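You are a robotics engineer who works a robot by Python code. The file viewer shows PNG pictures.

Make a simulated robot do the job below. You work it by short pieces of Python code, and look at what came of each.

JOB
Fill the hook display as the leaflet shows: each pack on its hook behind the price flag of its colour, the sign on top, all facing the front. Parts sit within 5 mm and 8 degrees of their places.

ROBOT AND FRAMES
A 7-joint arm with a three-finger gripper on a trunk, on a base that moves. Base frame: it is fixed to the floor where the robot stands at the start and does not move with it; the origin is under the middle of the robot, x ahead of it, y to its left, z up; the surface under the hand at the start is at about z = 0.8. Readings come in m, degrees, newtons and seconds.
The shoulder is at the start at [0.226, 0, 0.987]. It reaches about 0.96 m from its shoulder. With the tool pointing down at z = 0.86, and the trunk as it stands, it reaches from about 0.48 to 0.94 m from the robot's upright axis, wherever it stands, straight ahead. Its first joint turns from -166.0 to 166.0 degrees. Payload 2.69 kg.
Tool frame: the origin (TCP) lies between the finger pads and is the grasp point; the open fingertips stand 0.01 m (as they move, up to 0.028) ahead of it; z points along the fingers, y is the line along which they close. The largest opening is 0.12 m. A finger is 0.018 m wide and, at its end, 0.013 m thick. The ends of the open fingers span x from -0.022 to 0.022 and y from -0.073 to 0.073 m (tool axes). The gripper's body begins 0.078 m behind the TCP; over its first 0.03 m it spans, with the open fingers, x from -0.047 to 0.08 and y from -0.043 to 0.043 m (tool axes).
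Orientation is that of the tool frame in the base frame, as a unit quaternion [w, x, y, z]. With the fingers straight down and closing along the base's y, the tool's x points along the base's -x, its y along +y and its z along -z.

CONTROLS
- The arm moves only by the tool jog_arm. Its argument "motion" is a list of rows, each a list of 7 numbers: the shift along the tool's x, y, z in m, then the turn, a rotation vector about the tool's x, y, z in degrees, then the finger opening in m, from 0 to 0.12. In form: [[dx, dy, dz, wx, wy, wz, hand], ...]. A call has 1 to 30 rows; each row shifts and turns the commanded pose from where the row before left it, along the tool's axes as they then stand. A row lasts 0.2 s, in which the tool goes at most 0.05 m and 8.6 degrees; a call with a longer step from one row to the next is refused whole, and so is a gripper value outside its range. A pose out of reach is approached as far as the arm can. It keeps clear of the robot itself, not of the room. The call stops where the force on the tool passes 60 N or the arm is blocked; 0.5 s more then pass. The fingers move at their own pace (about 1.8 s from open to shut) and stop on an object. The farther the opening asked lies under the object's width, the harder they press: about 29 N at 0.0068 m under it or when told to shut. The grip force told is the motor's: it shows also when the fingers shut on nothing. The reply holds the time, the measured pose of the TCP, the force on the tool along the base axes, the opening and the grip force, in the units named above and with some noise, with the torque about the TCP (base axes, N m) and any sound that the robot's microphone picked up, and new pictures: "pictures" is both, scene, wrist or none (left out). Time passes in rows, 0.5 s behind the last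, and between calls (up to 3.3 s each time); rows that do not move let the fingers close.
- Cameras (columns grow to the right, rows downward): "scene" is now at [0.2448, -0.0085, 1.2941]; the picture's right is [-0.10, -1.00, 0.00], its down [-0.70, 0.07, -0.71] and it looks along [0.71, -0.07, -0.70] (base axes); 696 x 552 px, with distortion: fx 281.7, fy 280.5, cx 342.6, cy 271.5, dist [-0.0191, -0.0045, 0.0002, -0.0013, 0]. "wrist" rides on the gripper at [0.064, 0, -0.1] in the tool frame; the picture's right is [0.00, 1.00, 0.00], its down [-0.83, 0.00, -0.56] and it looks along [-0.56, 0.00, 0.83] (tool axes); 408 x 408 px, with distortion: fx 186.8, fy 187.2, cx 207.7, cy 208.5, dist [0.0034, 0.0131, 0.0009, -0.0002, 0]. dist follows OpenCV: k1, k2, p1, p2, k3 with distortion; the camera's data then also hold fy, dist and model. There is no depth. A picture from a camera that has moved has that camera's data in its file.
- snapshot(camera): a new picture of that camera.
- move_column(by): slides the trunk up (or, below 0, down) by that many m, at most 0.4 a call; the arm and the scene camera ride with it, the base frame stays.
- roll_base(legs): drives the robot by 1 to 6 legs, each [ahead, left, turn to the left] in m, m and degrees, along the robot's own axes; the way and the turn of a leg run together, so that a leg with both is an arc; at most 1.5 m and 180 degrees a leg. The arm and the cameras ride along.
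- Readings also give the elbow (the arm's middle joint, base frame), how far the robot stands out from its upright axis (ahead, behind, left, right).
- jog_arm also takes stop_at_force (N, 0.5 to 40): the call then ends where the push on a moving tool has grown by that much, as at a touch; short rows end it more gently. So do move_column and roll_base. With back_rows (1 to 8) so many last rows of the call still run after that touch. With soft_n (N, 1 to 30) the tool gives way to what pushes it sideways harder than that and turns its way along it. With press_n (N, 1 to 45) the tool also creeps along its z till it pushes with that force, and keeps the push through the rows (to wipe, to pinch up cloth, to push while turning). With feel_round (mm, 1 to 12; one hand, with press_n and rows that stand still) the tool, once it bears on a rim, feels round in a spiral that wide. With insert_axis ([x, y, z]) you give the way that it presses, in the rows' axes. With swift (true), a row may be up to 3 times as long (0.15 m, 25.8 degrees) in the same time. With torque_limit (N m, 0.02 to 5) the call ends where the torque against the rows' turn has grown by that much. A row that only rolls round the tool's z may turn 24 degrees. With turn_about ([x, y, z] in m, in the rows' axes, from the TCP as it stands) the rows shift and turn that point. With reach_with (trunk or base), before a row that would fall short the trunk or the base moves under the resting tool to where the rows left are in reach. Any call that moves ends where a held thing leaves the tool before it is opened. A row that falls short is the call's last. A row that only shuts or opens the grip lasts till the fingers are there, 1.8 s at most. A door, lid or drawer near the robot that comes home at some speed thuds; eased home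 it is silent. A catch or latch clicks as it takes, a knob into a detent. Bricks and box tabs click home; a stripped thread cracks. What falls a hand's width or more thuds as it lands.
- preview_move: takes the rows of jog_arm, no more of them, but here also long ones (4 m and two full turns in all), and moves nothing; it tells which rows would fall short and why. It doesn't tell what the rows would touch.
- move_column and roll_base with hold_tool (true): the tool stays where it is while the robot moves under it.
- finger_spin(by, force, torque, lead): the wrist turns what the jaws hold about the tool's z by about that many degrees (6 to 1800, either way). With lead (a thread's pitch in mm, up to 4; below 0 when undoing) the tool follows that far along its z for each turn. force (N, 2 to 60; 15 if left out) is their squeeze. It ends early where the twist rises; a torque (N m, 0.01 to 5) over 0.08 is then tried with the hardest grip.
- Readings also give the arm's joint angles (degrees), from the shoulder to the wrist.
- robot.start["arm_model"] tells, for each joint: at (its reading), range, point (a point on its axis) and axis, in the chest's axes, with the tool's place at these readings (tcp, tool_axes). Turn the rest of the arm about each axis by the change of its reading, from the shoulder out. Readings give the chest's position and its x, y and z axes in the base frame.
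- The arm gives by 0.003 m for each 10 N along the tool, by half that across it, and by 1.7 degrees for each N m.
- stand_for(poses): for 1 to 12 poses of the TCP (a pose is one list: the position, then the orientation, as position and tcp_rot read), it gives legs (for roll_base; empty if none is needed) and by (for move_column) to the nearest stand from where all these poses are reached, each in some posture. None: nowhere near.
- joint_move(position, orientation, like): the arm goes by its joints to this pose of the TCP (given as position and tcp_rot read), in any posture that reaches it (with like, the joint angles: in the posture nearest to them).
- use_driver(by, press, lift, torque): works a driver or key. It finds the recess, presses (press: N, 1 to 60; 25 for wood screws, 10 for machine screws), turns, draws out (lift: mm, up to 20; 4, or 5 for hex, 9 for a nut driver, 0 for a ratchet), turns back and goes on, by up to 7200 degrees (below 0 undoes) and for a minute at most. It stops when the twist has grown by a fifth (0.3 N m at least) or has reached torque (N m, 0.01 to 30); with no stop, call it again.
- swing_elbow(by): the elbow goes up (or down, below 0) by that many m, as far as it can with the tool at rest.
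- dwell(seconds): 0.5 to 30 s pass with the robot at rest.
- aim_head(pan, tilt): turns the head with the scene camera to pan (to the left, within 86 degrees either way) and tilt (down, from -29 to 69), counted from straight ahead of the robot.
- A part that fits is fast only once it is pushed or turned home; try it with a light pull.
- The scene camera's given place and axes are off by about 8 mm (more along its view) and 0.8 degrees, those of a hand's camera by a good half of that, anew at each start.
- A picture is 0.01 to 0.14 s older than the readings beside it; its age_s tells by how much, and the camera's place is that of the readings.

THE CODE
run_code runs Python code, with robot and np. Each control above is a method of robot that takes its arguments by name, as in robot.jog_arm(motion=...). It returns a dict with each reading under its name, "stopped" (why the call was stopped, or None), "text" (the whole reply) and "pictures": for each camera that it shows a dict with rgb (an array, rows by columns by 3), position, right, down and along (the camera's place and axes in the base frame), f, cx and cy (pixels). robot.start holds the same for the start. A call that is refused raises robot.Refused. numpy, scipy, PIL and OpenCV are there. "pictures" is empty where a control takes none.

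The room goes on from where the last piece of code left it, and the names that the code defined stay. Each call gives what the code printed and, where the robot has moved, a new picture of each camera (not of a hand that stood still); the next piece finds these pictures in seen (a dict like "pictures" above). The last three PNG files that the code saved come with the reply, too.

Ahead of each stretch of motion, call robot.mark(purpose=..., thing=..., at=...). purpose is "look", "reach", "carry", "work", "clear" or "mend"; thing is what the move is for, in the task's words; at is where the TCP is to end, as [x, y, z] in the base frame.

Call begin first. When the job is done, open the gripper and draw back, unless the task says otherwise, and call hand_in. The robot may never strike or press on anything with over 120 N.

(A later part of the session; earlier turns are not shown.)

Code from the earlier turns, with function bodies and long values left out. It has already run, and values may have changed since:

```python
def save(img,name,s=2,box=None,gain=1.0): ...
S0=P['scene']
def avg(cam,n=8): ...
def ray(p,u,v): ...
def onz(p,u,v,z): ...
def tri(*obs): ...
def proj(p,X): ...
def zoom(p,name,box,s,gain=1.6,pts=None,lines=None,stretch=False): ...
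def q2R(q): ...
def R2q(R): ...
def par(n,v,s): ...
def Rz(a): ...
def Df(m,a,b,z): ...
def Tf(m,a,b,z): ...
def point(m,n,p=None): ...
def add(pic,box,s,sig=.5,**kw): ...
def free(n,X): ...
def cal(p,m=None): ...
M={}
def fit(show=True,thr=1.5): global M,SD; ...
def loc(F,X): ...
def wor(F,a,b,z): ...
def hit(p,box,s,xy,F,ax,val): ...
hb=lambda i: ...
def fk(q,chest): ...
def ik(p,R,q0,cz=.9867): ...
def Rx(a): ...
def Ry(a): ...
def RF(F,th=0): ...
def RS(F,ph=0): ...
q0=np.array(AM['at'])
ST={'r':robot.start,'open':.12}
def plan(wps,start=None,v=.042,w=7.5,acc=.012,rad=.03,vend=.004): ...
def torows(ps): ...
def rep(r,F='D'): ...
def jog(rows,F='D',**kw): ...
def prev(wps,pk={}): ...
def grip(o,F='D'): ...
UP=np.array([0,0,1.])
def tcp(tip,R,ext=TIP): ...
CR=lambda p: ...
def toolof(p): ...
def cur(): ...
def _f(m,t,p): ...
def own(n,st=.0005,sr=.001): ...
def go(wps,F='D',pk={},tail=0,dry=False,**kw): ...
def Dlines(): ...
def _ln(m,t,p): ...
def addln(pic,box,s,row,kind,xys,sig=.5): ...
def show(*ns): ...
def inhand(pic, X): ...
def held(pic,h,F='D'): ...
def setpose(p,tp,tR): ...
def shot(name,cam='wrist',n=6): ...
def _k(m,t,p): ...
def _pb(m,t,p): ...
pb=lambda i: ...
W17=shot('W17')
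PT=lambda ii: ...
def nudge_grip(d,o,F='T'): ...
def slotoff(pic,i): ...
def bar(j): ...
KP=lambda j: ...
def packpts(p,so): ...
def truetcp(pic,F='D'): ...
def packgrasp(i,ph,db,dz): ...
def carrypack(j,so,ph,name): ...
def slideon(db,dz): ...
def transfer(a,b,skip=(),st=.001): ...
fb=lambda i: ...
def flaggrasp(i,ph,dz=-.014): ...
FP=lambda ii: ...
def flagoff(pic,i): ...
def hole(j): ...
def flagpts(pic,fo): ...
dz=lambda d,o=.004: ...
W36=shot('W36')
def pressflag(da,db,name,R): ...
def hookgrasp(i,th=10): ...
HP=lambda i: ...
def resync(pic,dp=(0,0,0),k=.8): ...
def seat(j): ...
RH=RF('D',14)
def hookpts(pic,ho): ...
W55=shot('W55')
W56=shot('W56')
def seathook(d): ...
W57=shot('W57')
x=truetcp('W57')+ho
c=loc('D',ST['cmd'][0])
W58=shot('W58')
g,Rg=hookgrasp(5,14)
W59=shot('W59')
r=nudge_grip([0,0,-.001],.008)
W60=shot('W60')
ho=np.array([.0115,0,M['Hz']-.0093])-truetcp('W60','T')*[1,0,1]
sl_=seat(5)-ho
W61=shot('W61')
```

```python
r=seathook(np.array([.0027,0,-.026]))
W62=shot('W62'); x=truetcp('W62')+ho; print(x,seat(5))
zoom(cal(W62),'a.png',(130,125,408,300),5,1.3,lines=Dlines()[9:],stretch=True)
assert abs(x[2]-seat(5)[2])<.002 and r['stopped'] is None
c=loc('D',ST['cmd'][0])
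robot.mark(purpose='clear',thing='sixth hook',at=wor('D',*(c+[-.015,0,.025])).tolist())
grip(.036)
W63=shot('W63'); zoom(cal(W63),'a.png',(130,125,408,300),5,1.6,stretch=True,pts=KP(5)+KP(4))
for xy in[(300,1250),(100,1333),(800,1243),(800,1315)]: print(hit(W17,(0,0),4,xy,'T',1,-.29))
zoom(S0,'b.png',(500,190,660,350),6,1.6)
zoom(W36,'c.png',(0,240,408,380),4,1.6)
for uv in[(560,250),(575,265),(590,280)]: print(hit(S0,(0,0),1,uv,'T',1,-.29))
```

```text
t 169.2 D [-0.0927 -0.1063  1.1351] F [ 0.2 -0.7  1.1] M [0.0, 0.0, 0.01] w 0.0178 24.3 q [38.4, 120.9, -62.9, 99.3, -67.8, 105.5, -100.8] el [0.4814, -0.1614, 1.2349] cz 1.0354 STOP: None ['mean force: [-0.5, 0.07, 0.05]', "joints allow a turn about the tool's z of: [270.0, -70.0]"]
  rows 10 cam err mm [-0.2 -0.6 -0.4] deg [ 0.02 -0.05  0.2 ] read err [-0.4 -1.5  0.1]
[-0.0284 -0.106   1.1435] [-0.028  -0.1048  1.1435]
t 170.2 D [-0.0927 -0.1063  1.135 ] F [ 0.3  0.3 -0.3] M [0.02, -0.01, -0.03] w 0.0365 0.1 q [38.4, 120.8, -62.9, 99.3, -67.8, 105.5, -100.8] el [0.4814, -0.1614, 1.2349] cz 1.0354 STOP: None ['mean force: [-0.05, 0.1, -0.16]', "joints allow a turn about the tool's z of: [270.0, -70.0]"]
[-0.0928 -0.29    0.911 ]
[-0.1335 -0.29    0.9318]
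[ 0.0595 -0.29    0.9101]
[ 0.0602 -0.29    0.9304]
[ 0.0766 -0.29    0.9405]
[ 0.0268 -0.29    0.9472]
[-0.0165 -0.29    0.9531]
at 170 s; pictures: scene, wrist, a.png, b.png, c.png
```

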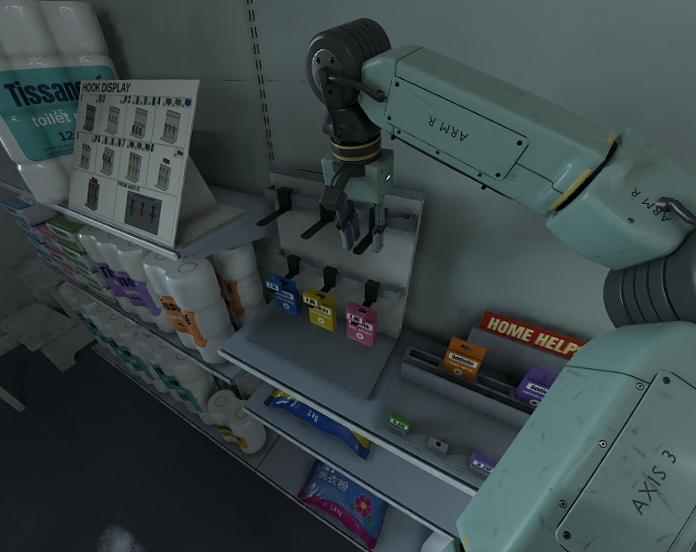

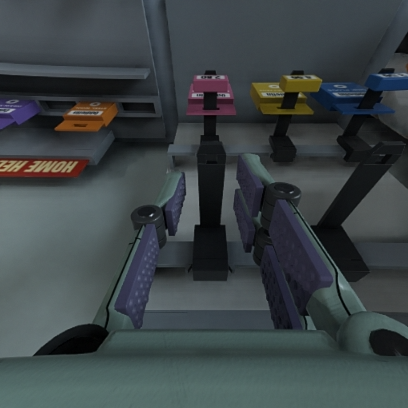

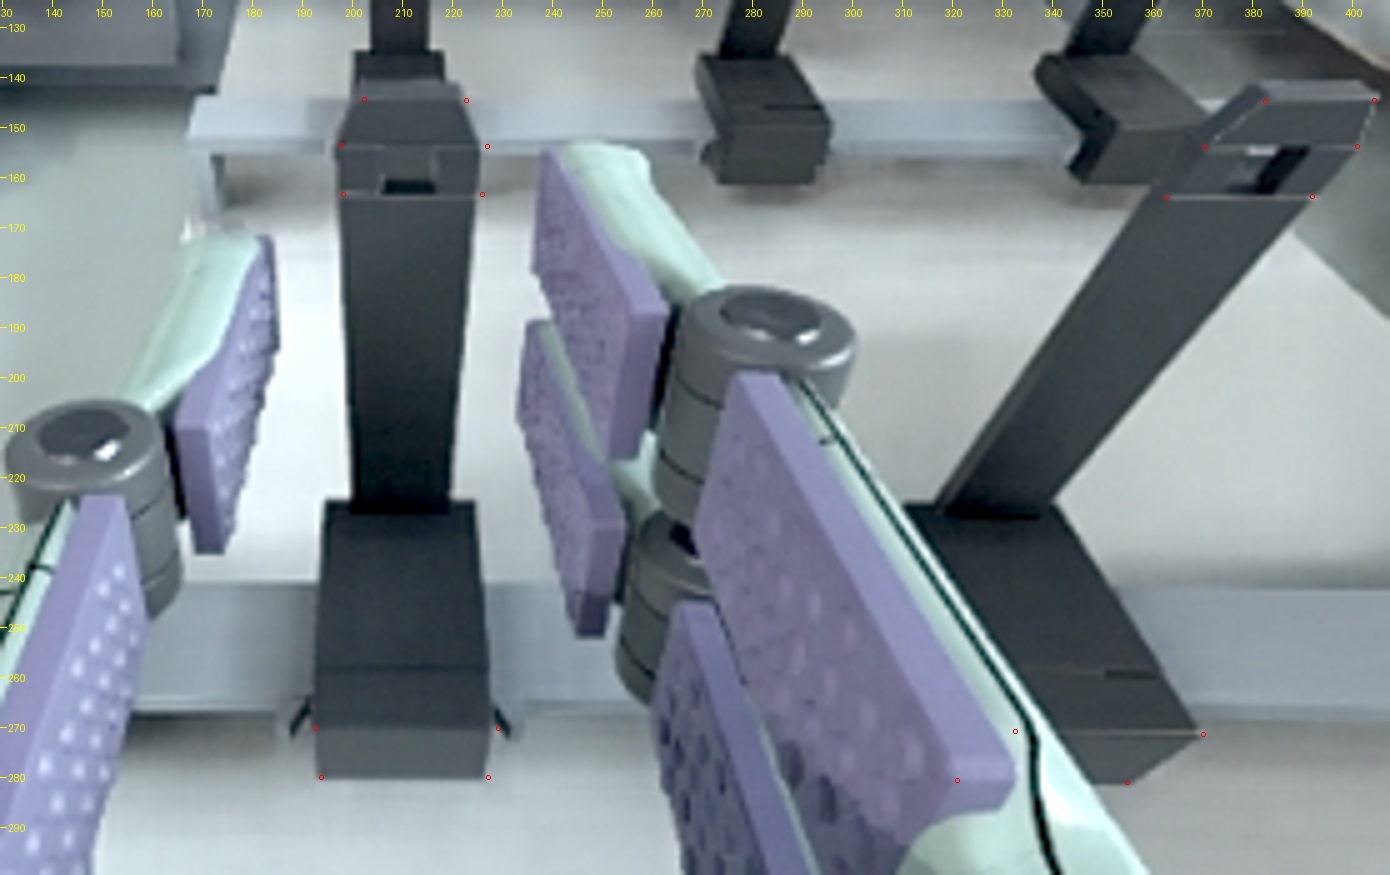

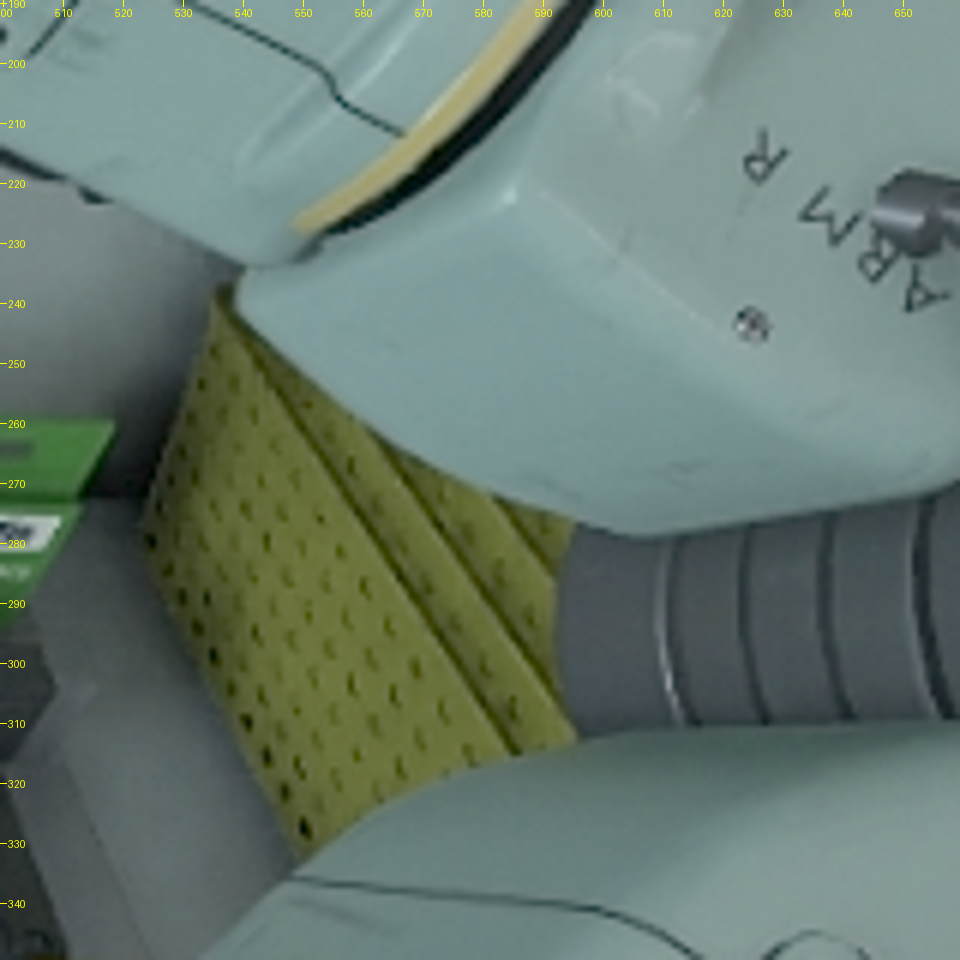

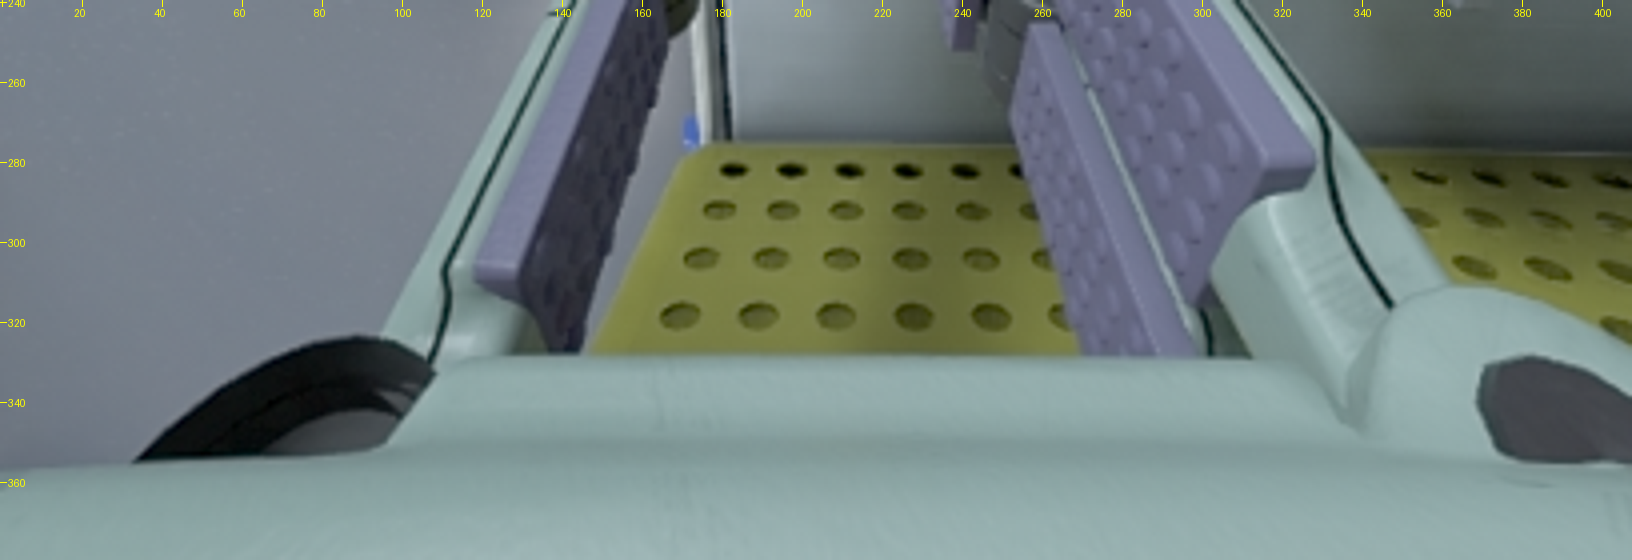

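```python
own('W63',.0007,.0012)
add('W63',(130,125),5,K_5_ml=(481,146),K_5_mr=(335,145),K_5_nl=(478,196),K_5_nr=(338,195),K_5_fl=(493,727),K_5_fr=(312,727),K_5_bl=(484,780),K_5_br=(318,779),K_4_ml=(1353,147),K_4_nl=(1309,198),K_4_fl=(1201,734),K_4_bl=(1125,784),rail_0_br=(197,97),rail_0_tr=(187,136))
addln('W63',(130,125),5,1,'b',[(220,582),(1300,588)])
fit(False,2.7); print([bar(j) for j in(3,4,5)])
print([ik(wor('D',a,.097,z),RS('D',10),q0,1.0355)[:2] for a,z in((-.165,1.145),(-.075,1.145),(-.08,1.165))])
c=loc('D',ST['cmd'][0])
g,R=packgrasp(5,10,-.003,-.009)
robot.mark(purpose='reach',thing='green pack',at=g.tolist())
go([dict(p=wor('D',*(c+[-.015,0,.028])),v=.015,rad=.01),dict(p=wor('D',-.125,-.33,1.12),R=Rz(-np.radians(45))@RF('T',5),rad=.1,o=.024),dict(p=g+UP*.06,R=R,rad=.03),dict(p=g,v=.015)],'T')
W64=shot('W64'); print(truetcp('W64','T')-loc('T',g))
zoom(cal(W64),'b.png',(0,0,408,330),4,1.6,pts=PT([3,5])+FP([4])+[point(M,'sign_br'),point(M,'sign_tr')],stretch=True)
```

```text
rms 0.4597308696123008
   W0 fin_S_bm [2.1 2.4]
[array([-0.1188,  0.1054,  1.1092]), array([-0.1188,  0.0005,  1.1092]), array([-0.1188, -0.1048,  1.1092])]
[(array([  5., 116., -67.,  79., -67., 106.,   3.]), 0.0), (array([  2., 116., -72.,  61., -71., 107., -13.]), 0.0), (array([  1., 118., -72.,  58., -70., 109., -13.]), 0.0)]
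t 175.1 T [ 0.0682 -0.1947  0.9383] F [-0.6  0.6  1.2] M [-0.02, -0.02, -0.02] w 0.0243 0.0 q [87.6, 99.7, -81.3, 81.4, -71.5, 99.0, -84.2] el [0.2763, -0.3527, 1.1053] cz 1.035 STOP: None ["joints allow a turn about the tool's z of: [140.0, -90.0]"]
  rows 22 cam err mm [-0.9 -0.   2.1] deg [-0.07 -0.17  0.38] read err [-0.4 -1.9  3. ]
[-0.0005 -0.0016  0.0027]
at 175 s; pictures: scene, wrist, b.png
```

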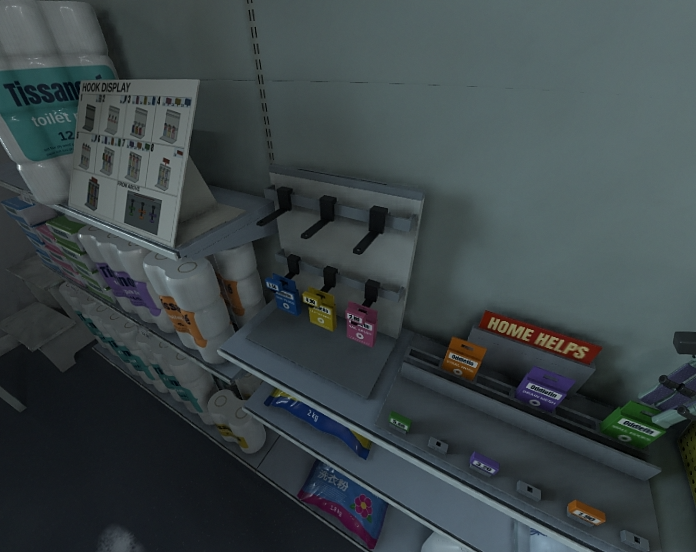

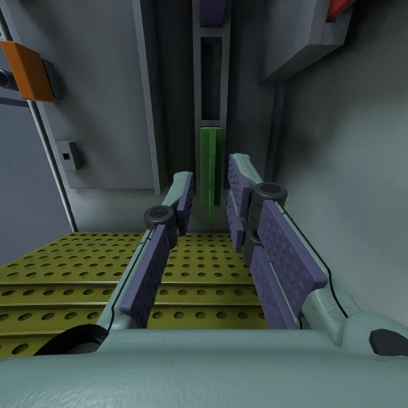

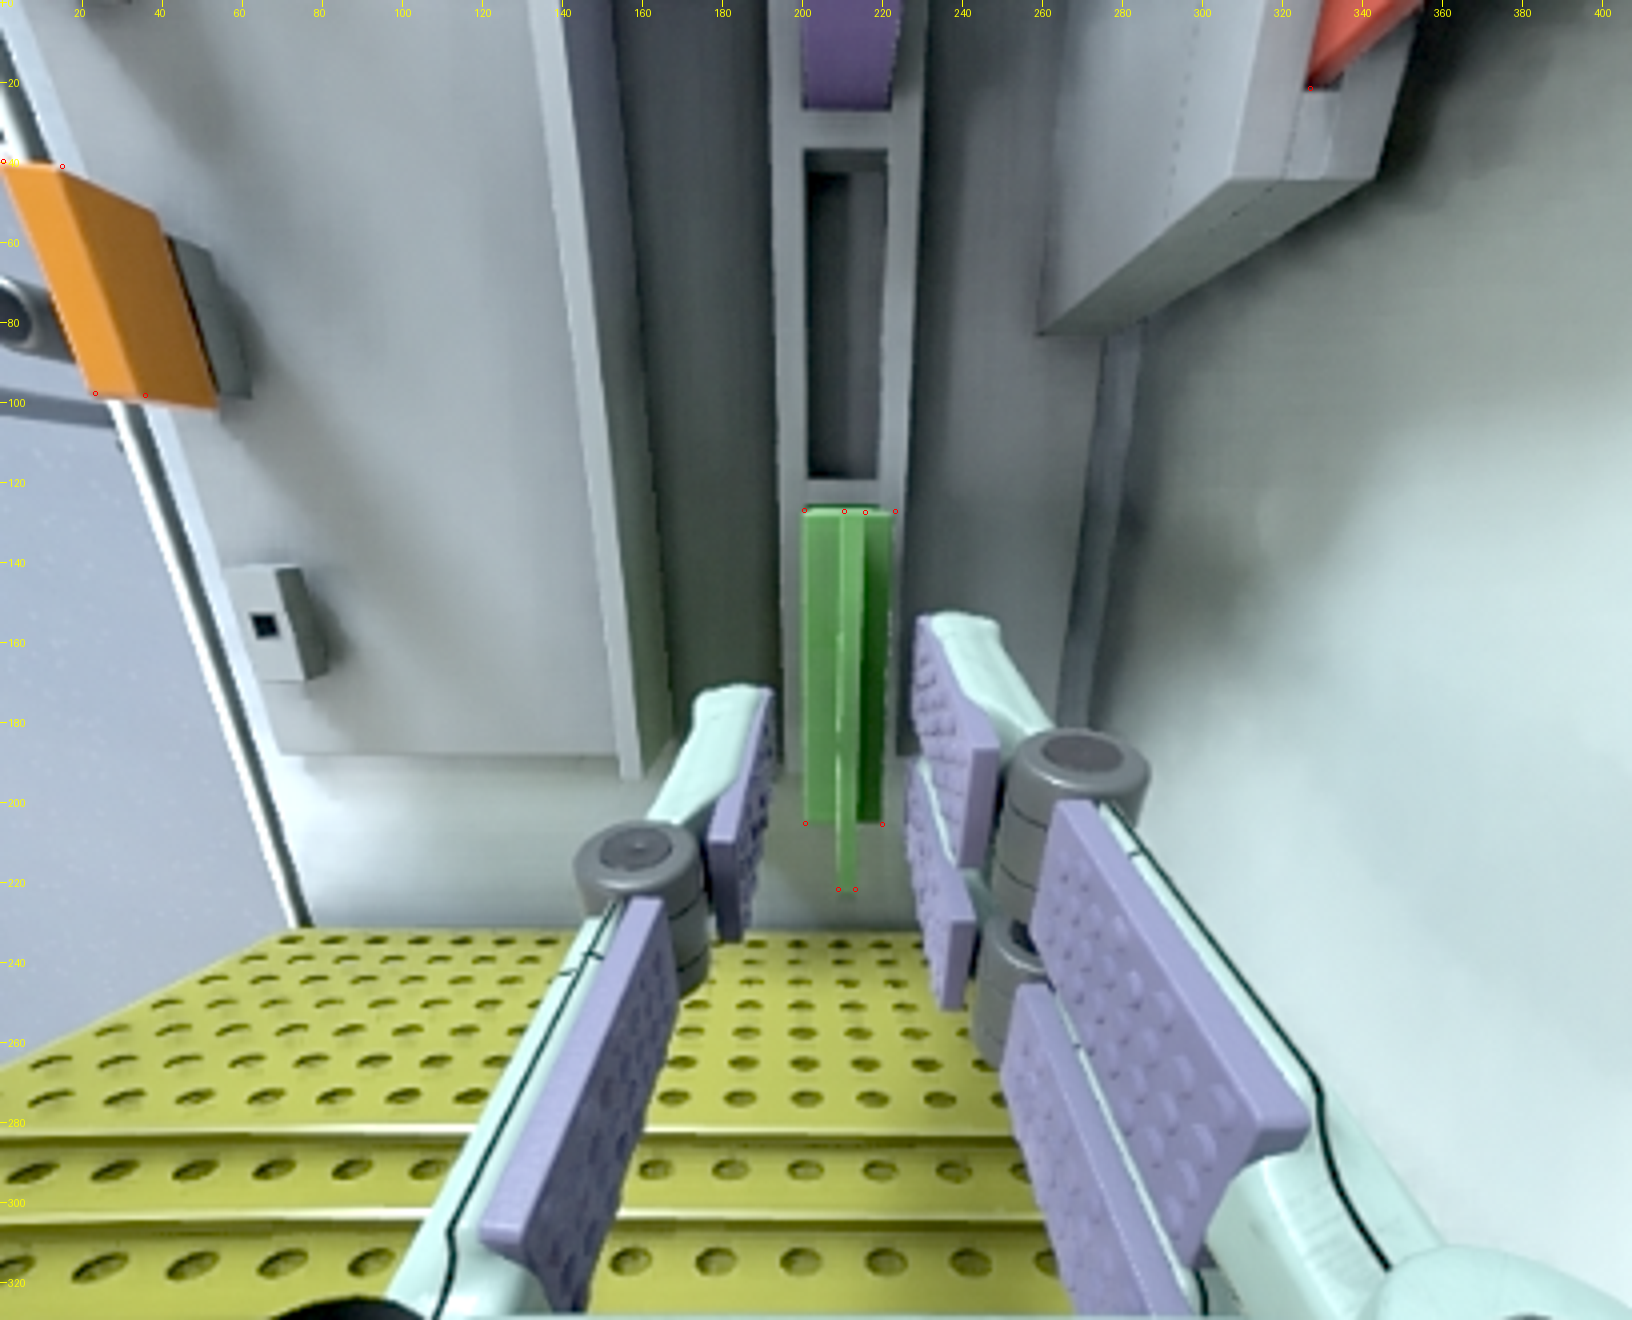

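```python
own('W64',.001,.0012)
add('W64',(0,0),4,body_5_fl=(802,513),body_5_bl=(893,513),body_5_fr=(804,822),body_5_br=(881,822),hdr_5_fr=(838,892),hdr_5_br=(855,892),flag_4_bl=(60,167),flag_4_fr=(91,396),flag_4_br=(141,399))
r=nudge_grip([.0003,0,-.002],0.); assert .002<r['gripper_width']<.005
W65=shot('W65'); transfer('W64','W65',('body_5_fr','body_5_br','hdr_5'))
fit(False,2.7); so=slotoff('W65',5); print(truetcp('W64','T'),truetcp('W65','T'),so)
def carrypackU(j,so,name):
    t=bar(j)-so; g=ST['cmd'][0]; gd=loc('D',g); R=RS('D',10); t[2]-=.0005
    robot.mark(purpose='carry',thing=name,at=wor('D',-.0745,t[1],t[2]).tolist())
    return go([dict(p=g+UP*.075,v=.025,rad=.04),dict(p=wor('D',-.16,max(-.32,gd[1]+.04),1.11),R=R,rad=.09),dict(p=wor('D',-.165,t[1],t[2]),rad=.03),dict(p=wor('D',-.128,t[1],t[2]),v=.015)])
carrypackU(3,so,'green pack')
W66=shot('W66'); print('slot',truetcp('W66')+so,bar(3))
zoom(cal(W66),'a.png',(170,100,408,300),6,1.8,pts=KP(3)+KP(4)+packpts(W66,so),stretch=True)
```

```text
t 176.0 T [ 0.068  -0.1938  0.9348] F [-0.1  0.5 -0.6] M [-0.01, 0.0, 0.02] w 0.0034 26.2 q [87.7, 99.6, -81.4, 81.6, -71.6, 98.8, -84.2] el [0.2764, -0.3481, 1.1006] cz 1.035 STOP: None ["joints allow a turn about the tool's z of: [150.0, -90.0]"]
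moved over 4 of 5
rms 0.45751899023190096
   W0 fin_S_bm [2.1 2.4]
[ 0.0684 -0.1941  0.9377] [ 0.0684 -0.1939  0.9351] [ 0.      0.0092 -0.034 ]
t 181.4 D [-0.1267  0.0982  1.142 ] F [ 0.2  0.  -0.1] M [0.0, 0.02, 0.0] w 0.0034 25.7 q [5.5, 118.9, -73.0, 72.3, -64.5, 103.3, -4.7] el [0.5368, 0.0077, 1.2218] cz 1.0354 STOP: None ["joints allow a turn about the tool's z of: [180.0, -170.0]"]
  rows 25 cam err mm [-0.2  2.3 -2.3] deg [-0.26  0.06  0.29] read err [ 1.3  1.9 -0.7]
slot [-0.1271  0.1072  1.1075] [-0.1188  0.1054  1.1092]
at 181 s; pictures: scene, wrist, a.png
```

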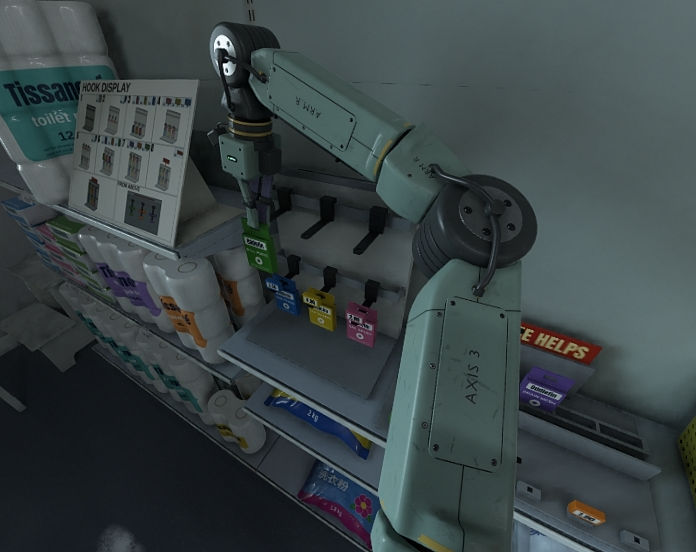

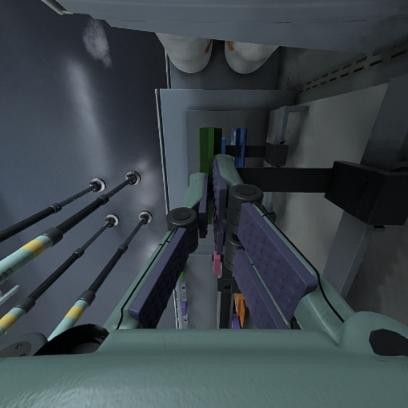

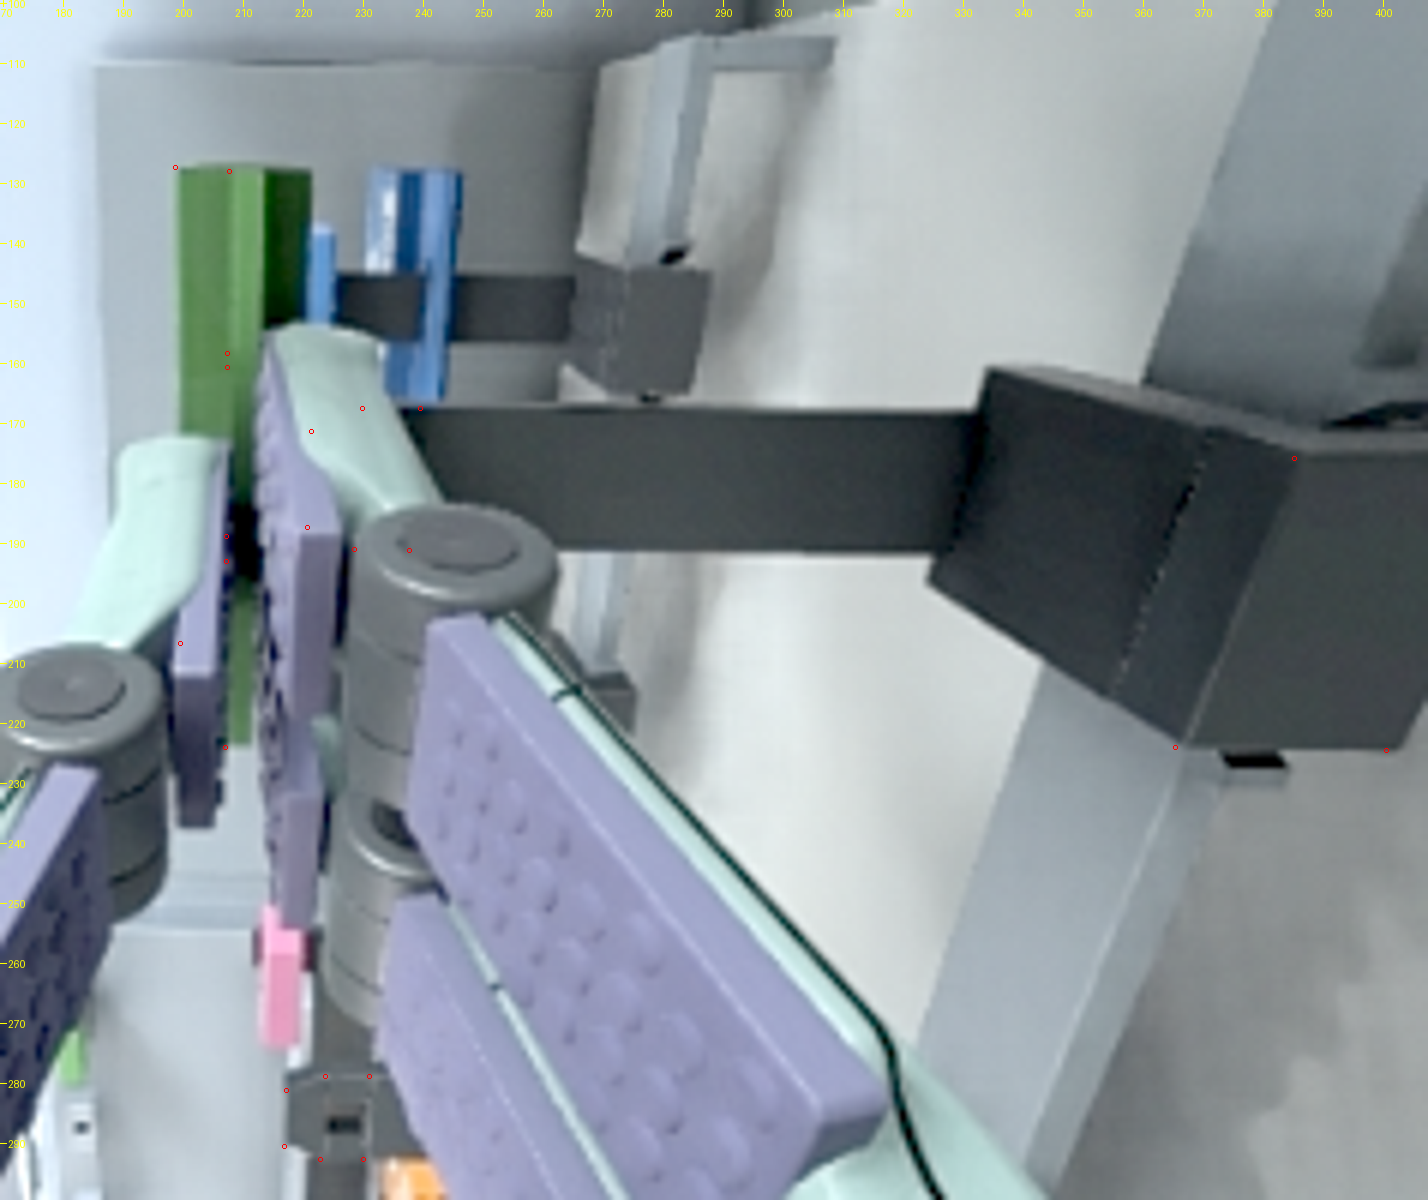

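```python
r=slideon(-.0012,.0016)
assert r['stopped'] is None and np.linalg.norm(r['wrist_force'])<2.5
c=loc('D',ST['cmd'][0])
robot.mark(purpose='clear',thing='green pack',at=wor('D',-.1,c[1],1.165).tolist())
grip(.018)
W67=shot('W67'); zoom(cal(W67),'a.png',(130,100,340,250),6,1.8,pts=KP(3),stretch=True)
g,R=packgrasp(1,10,-.008,-.0105)
robot.mark(purpose='reach',thing='orange pack',at=g.tolist())
def topack(c,g,R):
    return go([dict(p=wor('D',c[0]-.003,c[1],c[2]+.018),v=.008,rad=.004),dict(p=wor('D',-.105,c[1]-.02,1.175),v=.02,rad=.025),dict(p=wor('D',-.11,-.24,1.17),R=R,o=.024,rad=.06),dict(p=wor('D',-.06,loc('D',g)[1],1.05),rad=.04),dict(p=g+UP*.04,rad=.02),dict(p=g,v=.015)],'T')
topack(c,g,R)
W68=shot('W68'); S12=shot('S12','scene'); print(truetcp('W68','T')-loc('T',g))
zoom(cal(W68),'b.png',(0,0,408,330),4,1.6,pts=PT([1,3])+FP([0,2]),stretch=True)
zoom(cal(S12),'c.png',(230,160,440,360),5,1.6,stretch=True)
```

```text
t 184.6 D [-0.0744  0.0956  1.1444] F [-0.1 -0.2  0.3] M [0.0, -0.06, -0.03] w 0.0034 25.7 q [2.6, 118.3, -75.7, 61.1, -67.4, 105.3, -13.8] el [0.5396, 0.0185, 1.2132] cz 1.0354 STOP: None ["joints allow a turn about the tool's z of: [180.0, -160.0]"]
  rows 14 cam err mm [-1.   0.4  1.2] deg [-0.2   0.11  0.43] read err [-0.4  0.5  1.6]
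t 185.6 D [-0.0739  0.095   1.1436] F [ 0.2 -1.   0. ] M [0.0, 0.0, 0.0] w 0.0181 0.2 q [2.7, 118.3, -75.7, 61.3, -67.4, 105.2, -13.8] el [0.5394, 0.02, 1.215] cz 1.0354 STOP: None ['mean force: [0.21, 0.09, 0.09]', "joints allow a turn about the tool's z of: [180.0, -160.0]"]
t 190.4 T [0.0705 0.0962 0.9363] F [ 0.1 -0.6  0.3] M [-0.03, 0.01, 0.0] w 0.0239 0.0 q [70.3, 97.2, -75.6, 107.4, -72.1, 94.1, -41.2] el [0.3775, -0.3247, 1.0854] cz 1.0356 STOP: None ["joints allow a turn about the tool's z of: [160.0, -130.0]"]
  rows 22 cam err mm [ 0.9 -1.3  1.2] deg [-0.3  -0.04  0.4 ] read err [ 1.9 -2.   2.5]
[ 0.0016 -0.002   0.0021]
at 190 s; pictures: scene, wrist, a.png, b.png, c.png
```

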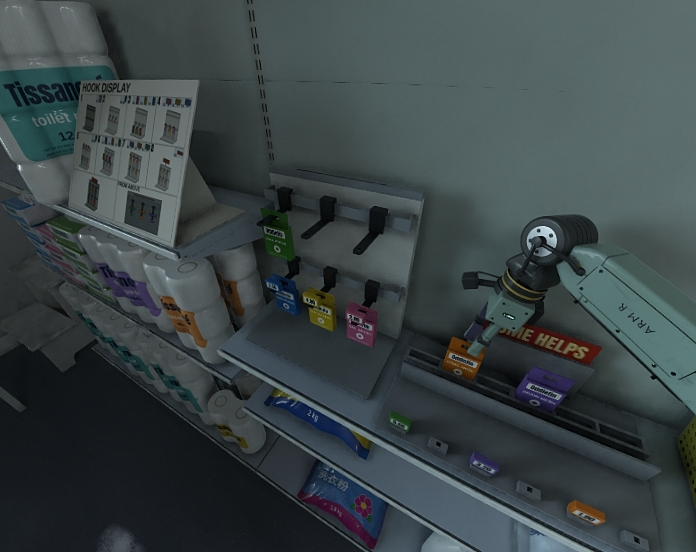

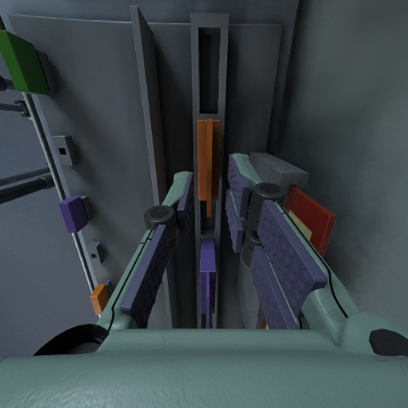

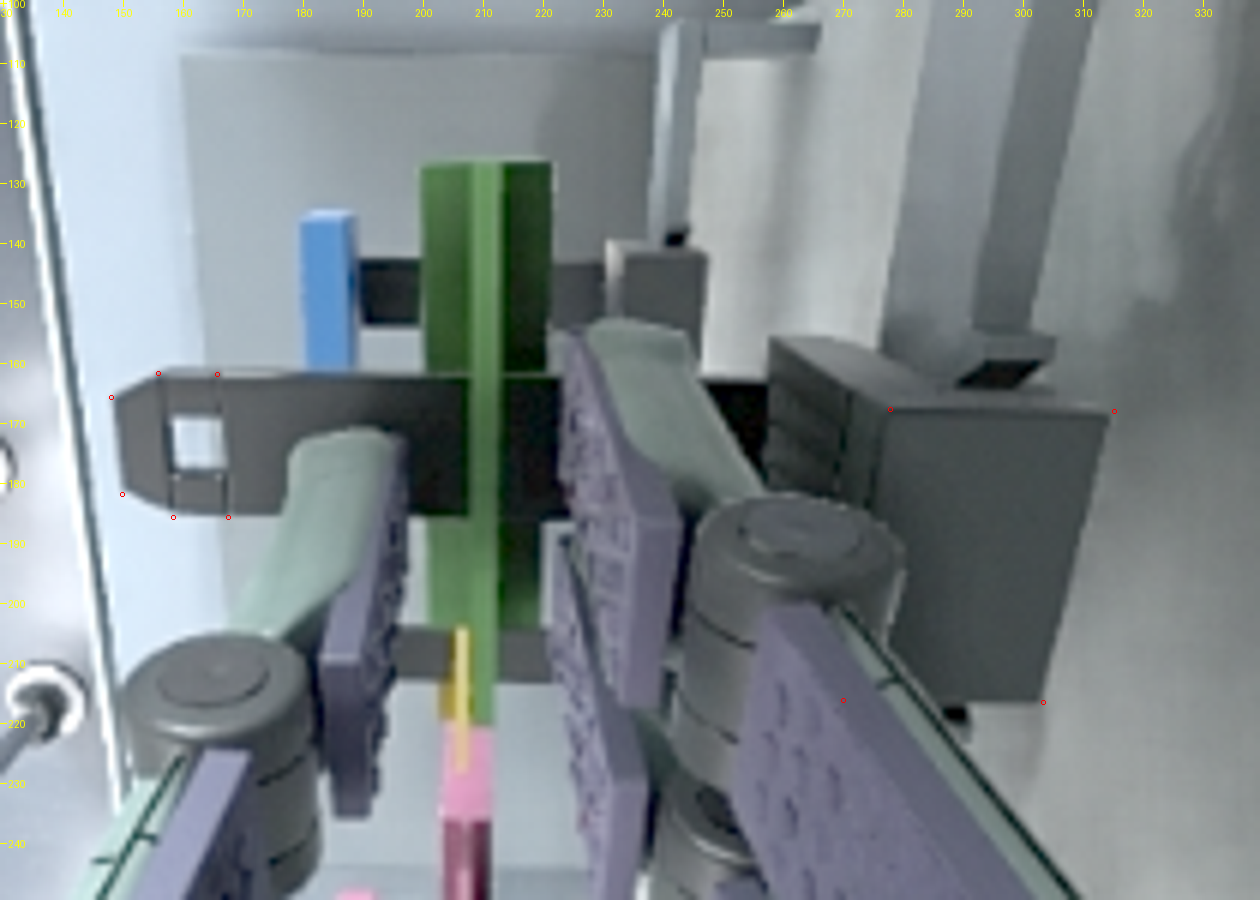

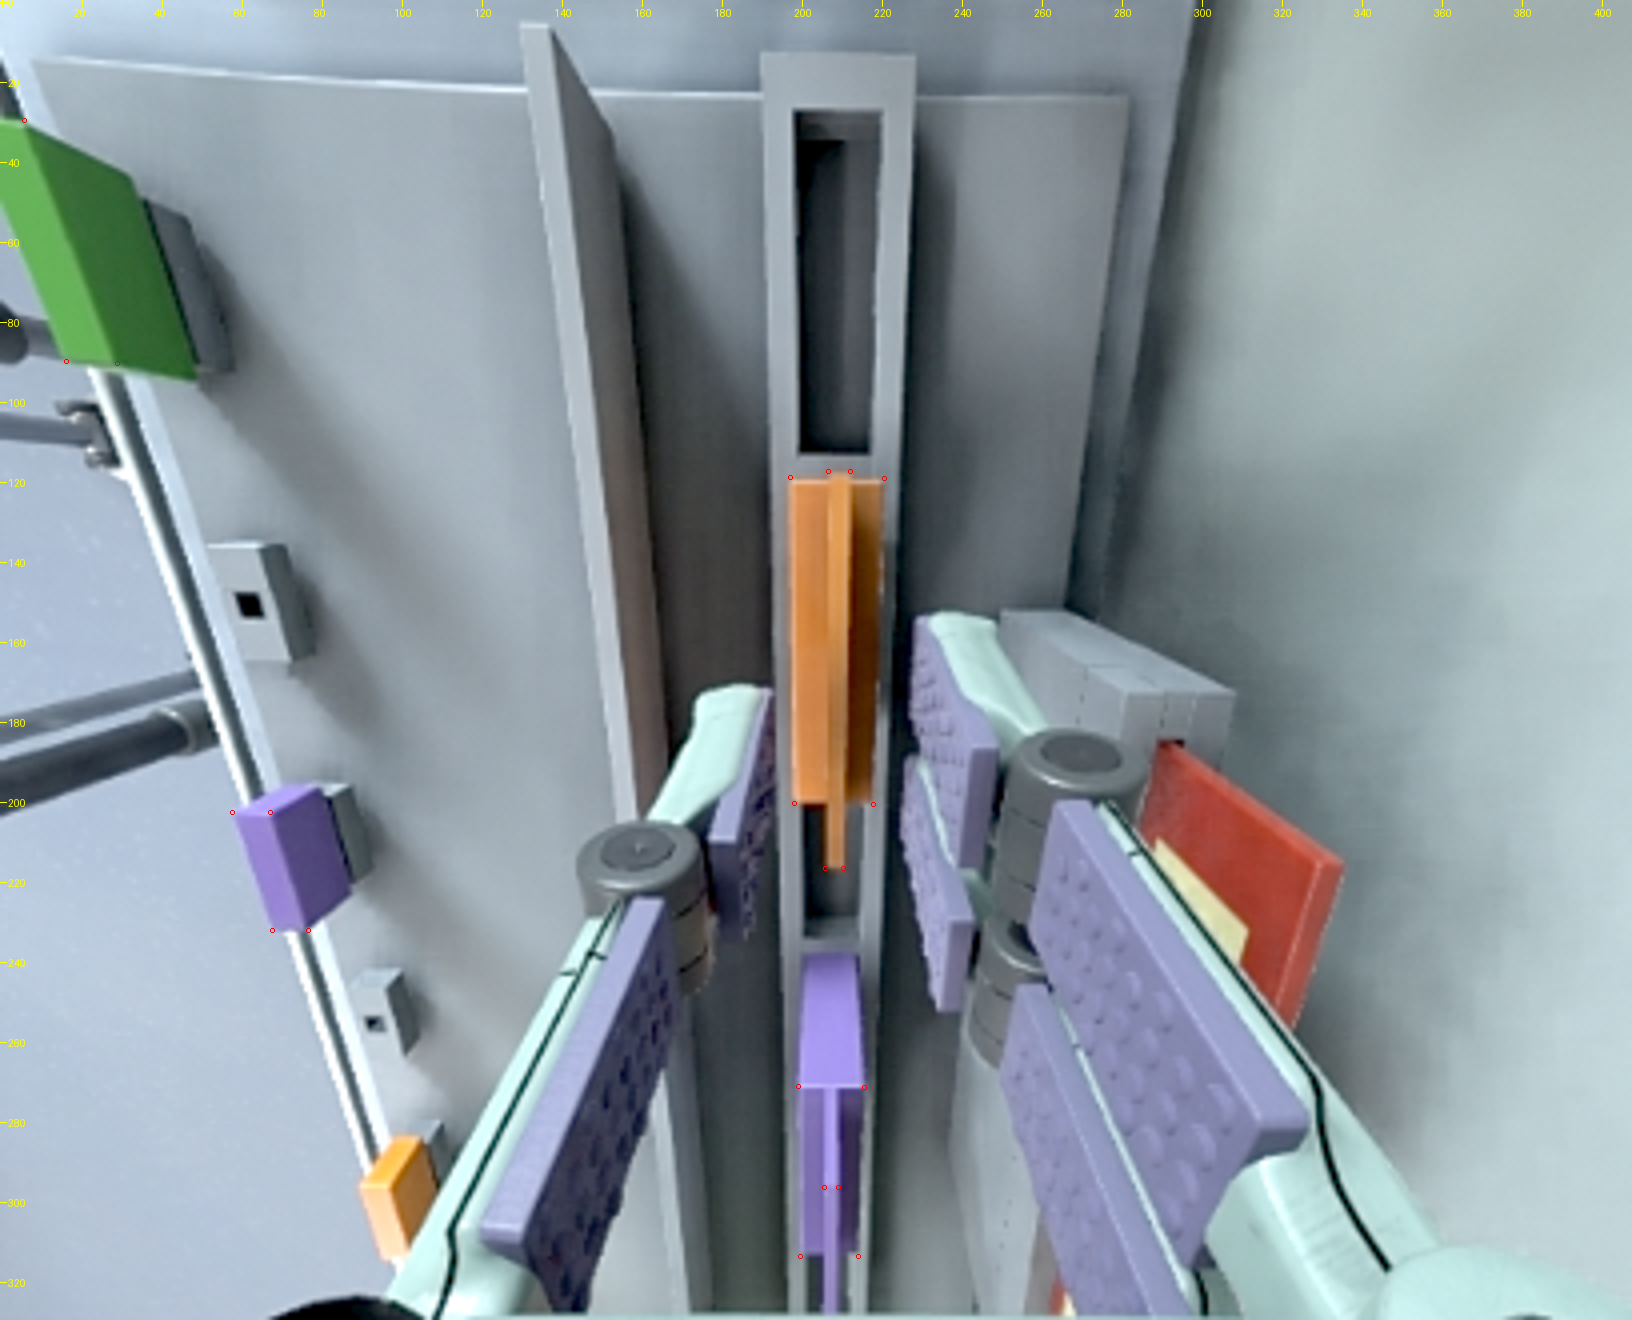

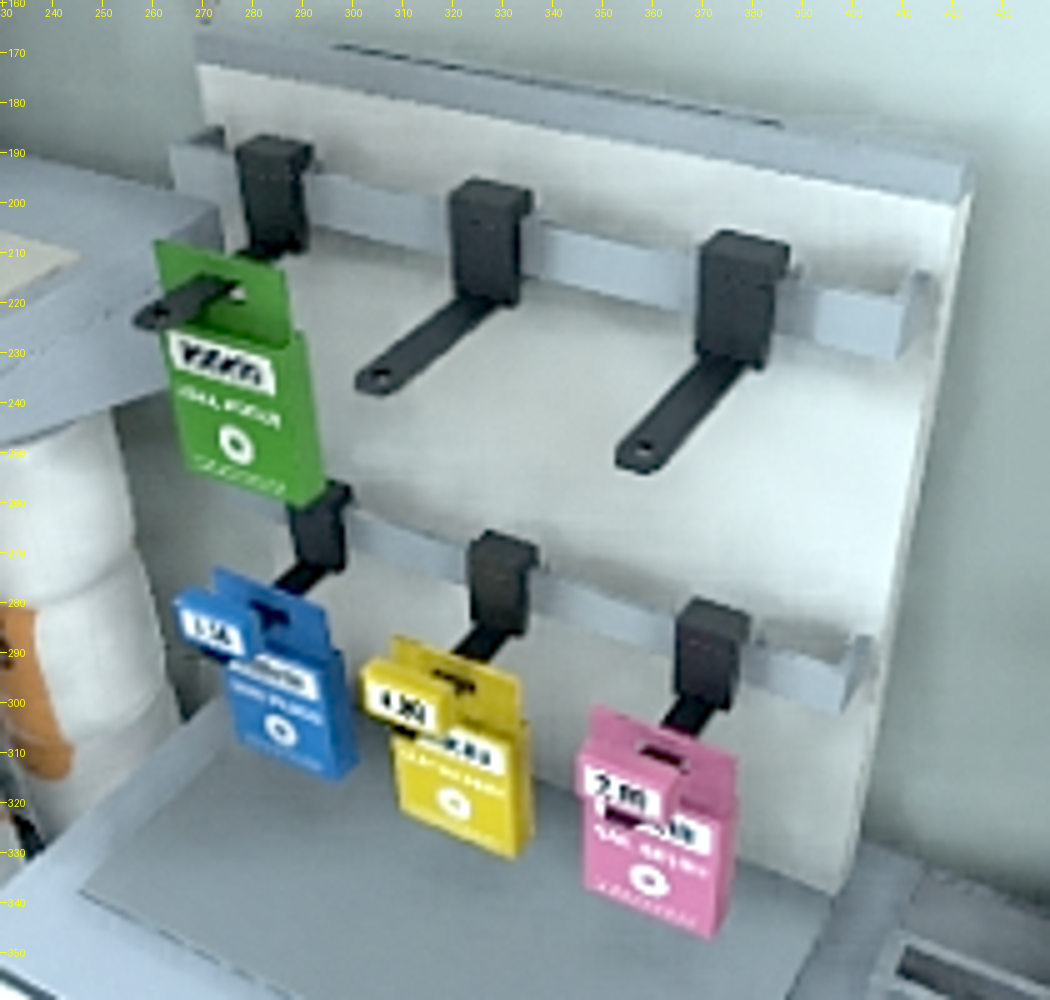

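```python
own('W68',.001,.0012)
add('W68',(0,0),4,body_1_fl=(790,480),body_1_bl=(884,481),body_1_fr=(794,803),body_1_br=(872,803),hdr_1_fr=(827,868),hdr_1_br=(844,868),body_3_fl=(800,1086),body_3_bl=(863,1087),flag_0_bl=(25,121),flag_0_fr=(67,362),flag_0_br=(117,364),flag_2_fl=(235,813),flag_2_fr=(275,930),flag_2_br=(308,930),sign_tl=(1319,864),flag_4_fl=(360,1183))
own('W67',.0007,.0012)
add('W67',(130,100),6,K_3_fl=(885,411),K_3_bl=(1109,413),K_3_br=(1040,702),K_3_nr=(228,514),K_3_mr=(174,514),K_3_ml=(160,375))
r=nudge_grip([-.001,0,-.0005],0.); assert .002<r['gripper_width']<.005
W69=shot('W69'); transfer('W68','W69',('body_1','hdr_1','body_3'))
fit(False,2.7); so=slotoff('W69',1); print(truetcp('W68','T'),truetcp('W69','T'),so)
carrypackU(4,so,'orange pack')
W70=shot('W70'); print('slot',truetcp('W70')+so,bar(4))
zoom(cal(W70),'a.png',(170,100,408,300),6,1.8,pts=KP(5)+KP(4)+packpts(W70,so),stretch=True)
```

```text
t 191.3 T [0.0691 0.097  0.9367] F [-0.2  0.4  0.4] M [-0.01, -0.01, -0.04] w 0.0031 26.6 q [70.4, 97.2, -75.5, 107.7, -72.0, 94.0, -41.0] el [0.377, -0.3256, 1.091] cz 1.0356 STOP: None ["joints allow a turn about the tool's z of: [160.0, -130.0]"]
moved over 8 of 8
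rms 0.4523406874885659
   W0 fin_S_bm [2.3 2.4]
[0.0703 0.0964 0.9365] [0.0696 0.0967 0.9364] [ 0.      0.0144 -0.0351]
t 195.4 D [-0.1275 -0.0142  1.1467] F [ 1.  -0.1 -0.5] M [-0.04, 0.03, -0.01] w 0.0031 25.7 q [24.4, 116.3, -62.6, 88.3, -60.9, 105.4, -4.1] el [0.5277, -0.1019, 1.2114] cz 1.0356 STOP: None ["joints allow a turn about the tool's z of: [180.0, -170.0]"]
  rows 18 cam err mm [ 0.3 -0.2  1.2] deg [-0.35 -0.05  0.33] read err [ 0.5 -0.4  3. ]
slot [-0.1275 -0.      1.111 ] [-0.1188  0.0005  1.1091]
at 195 s; pictures: scene, wrist, a.png
```

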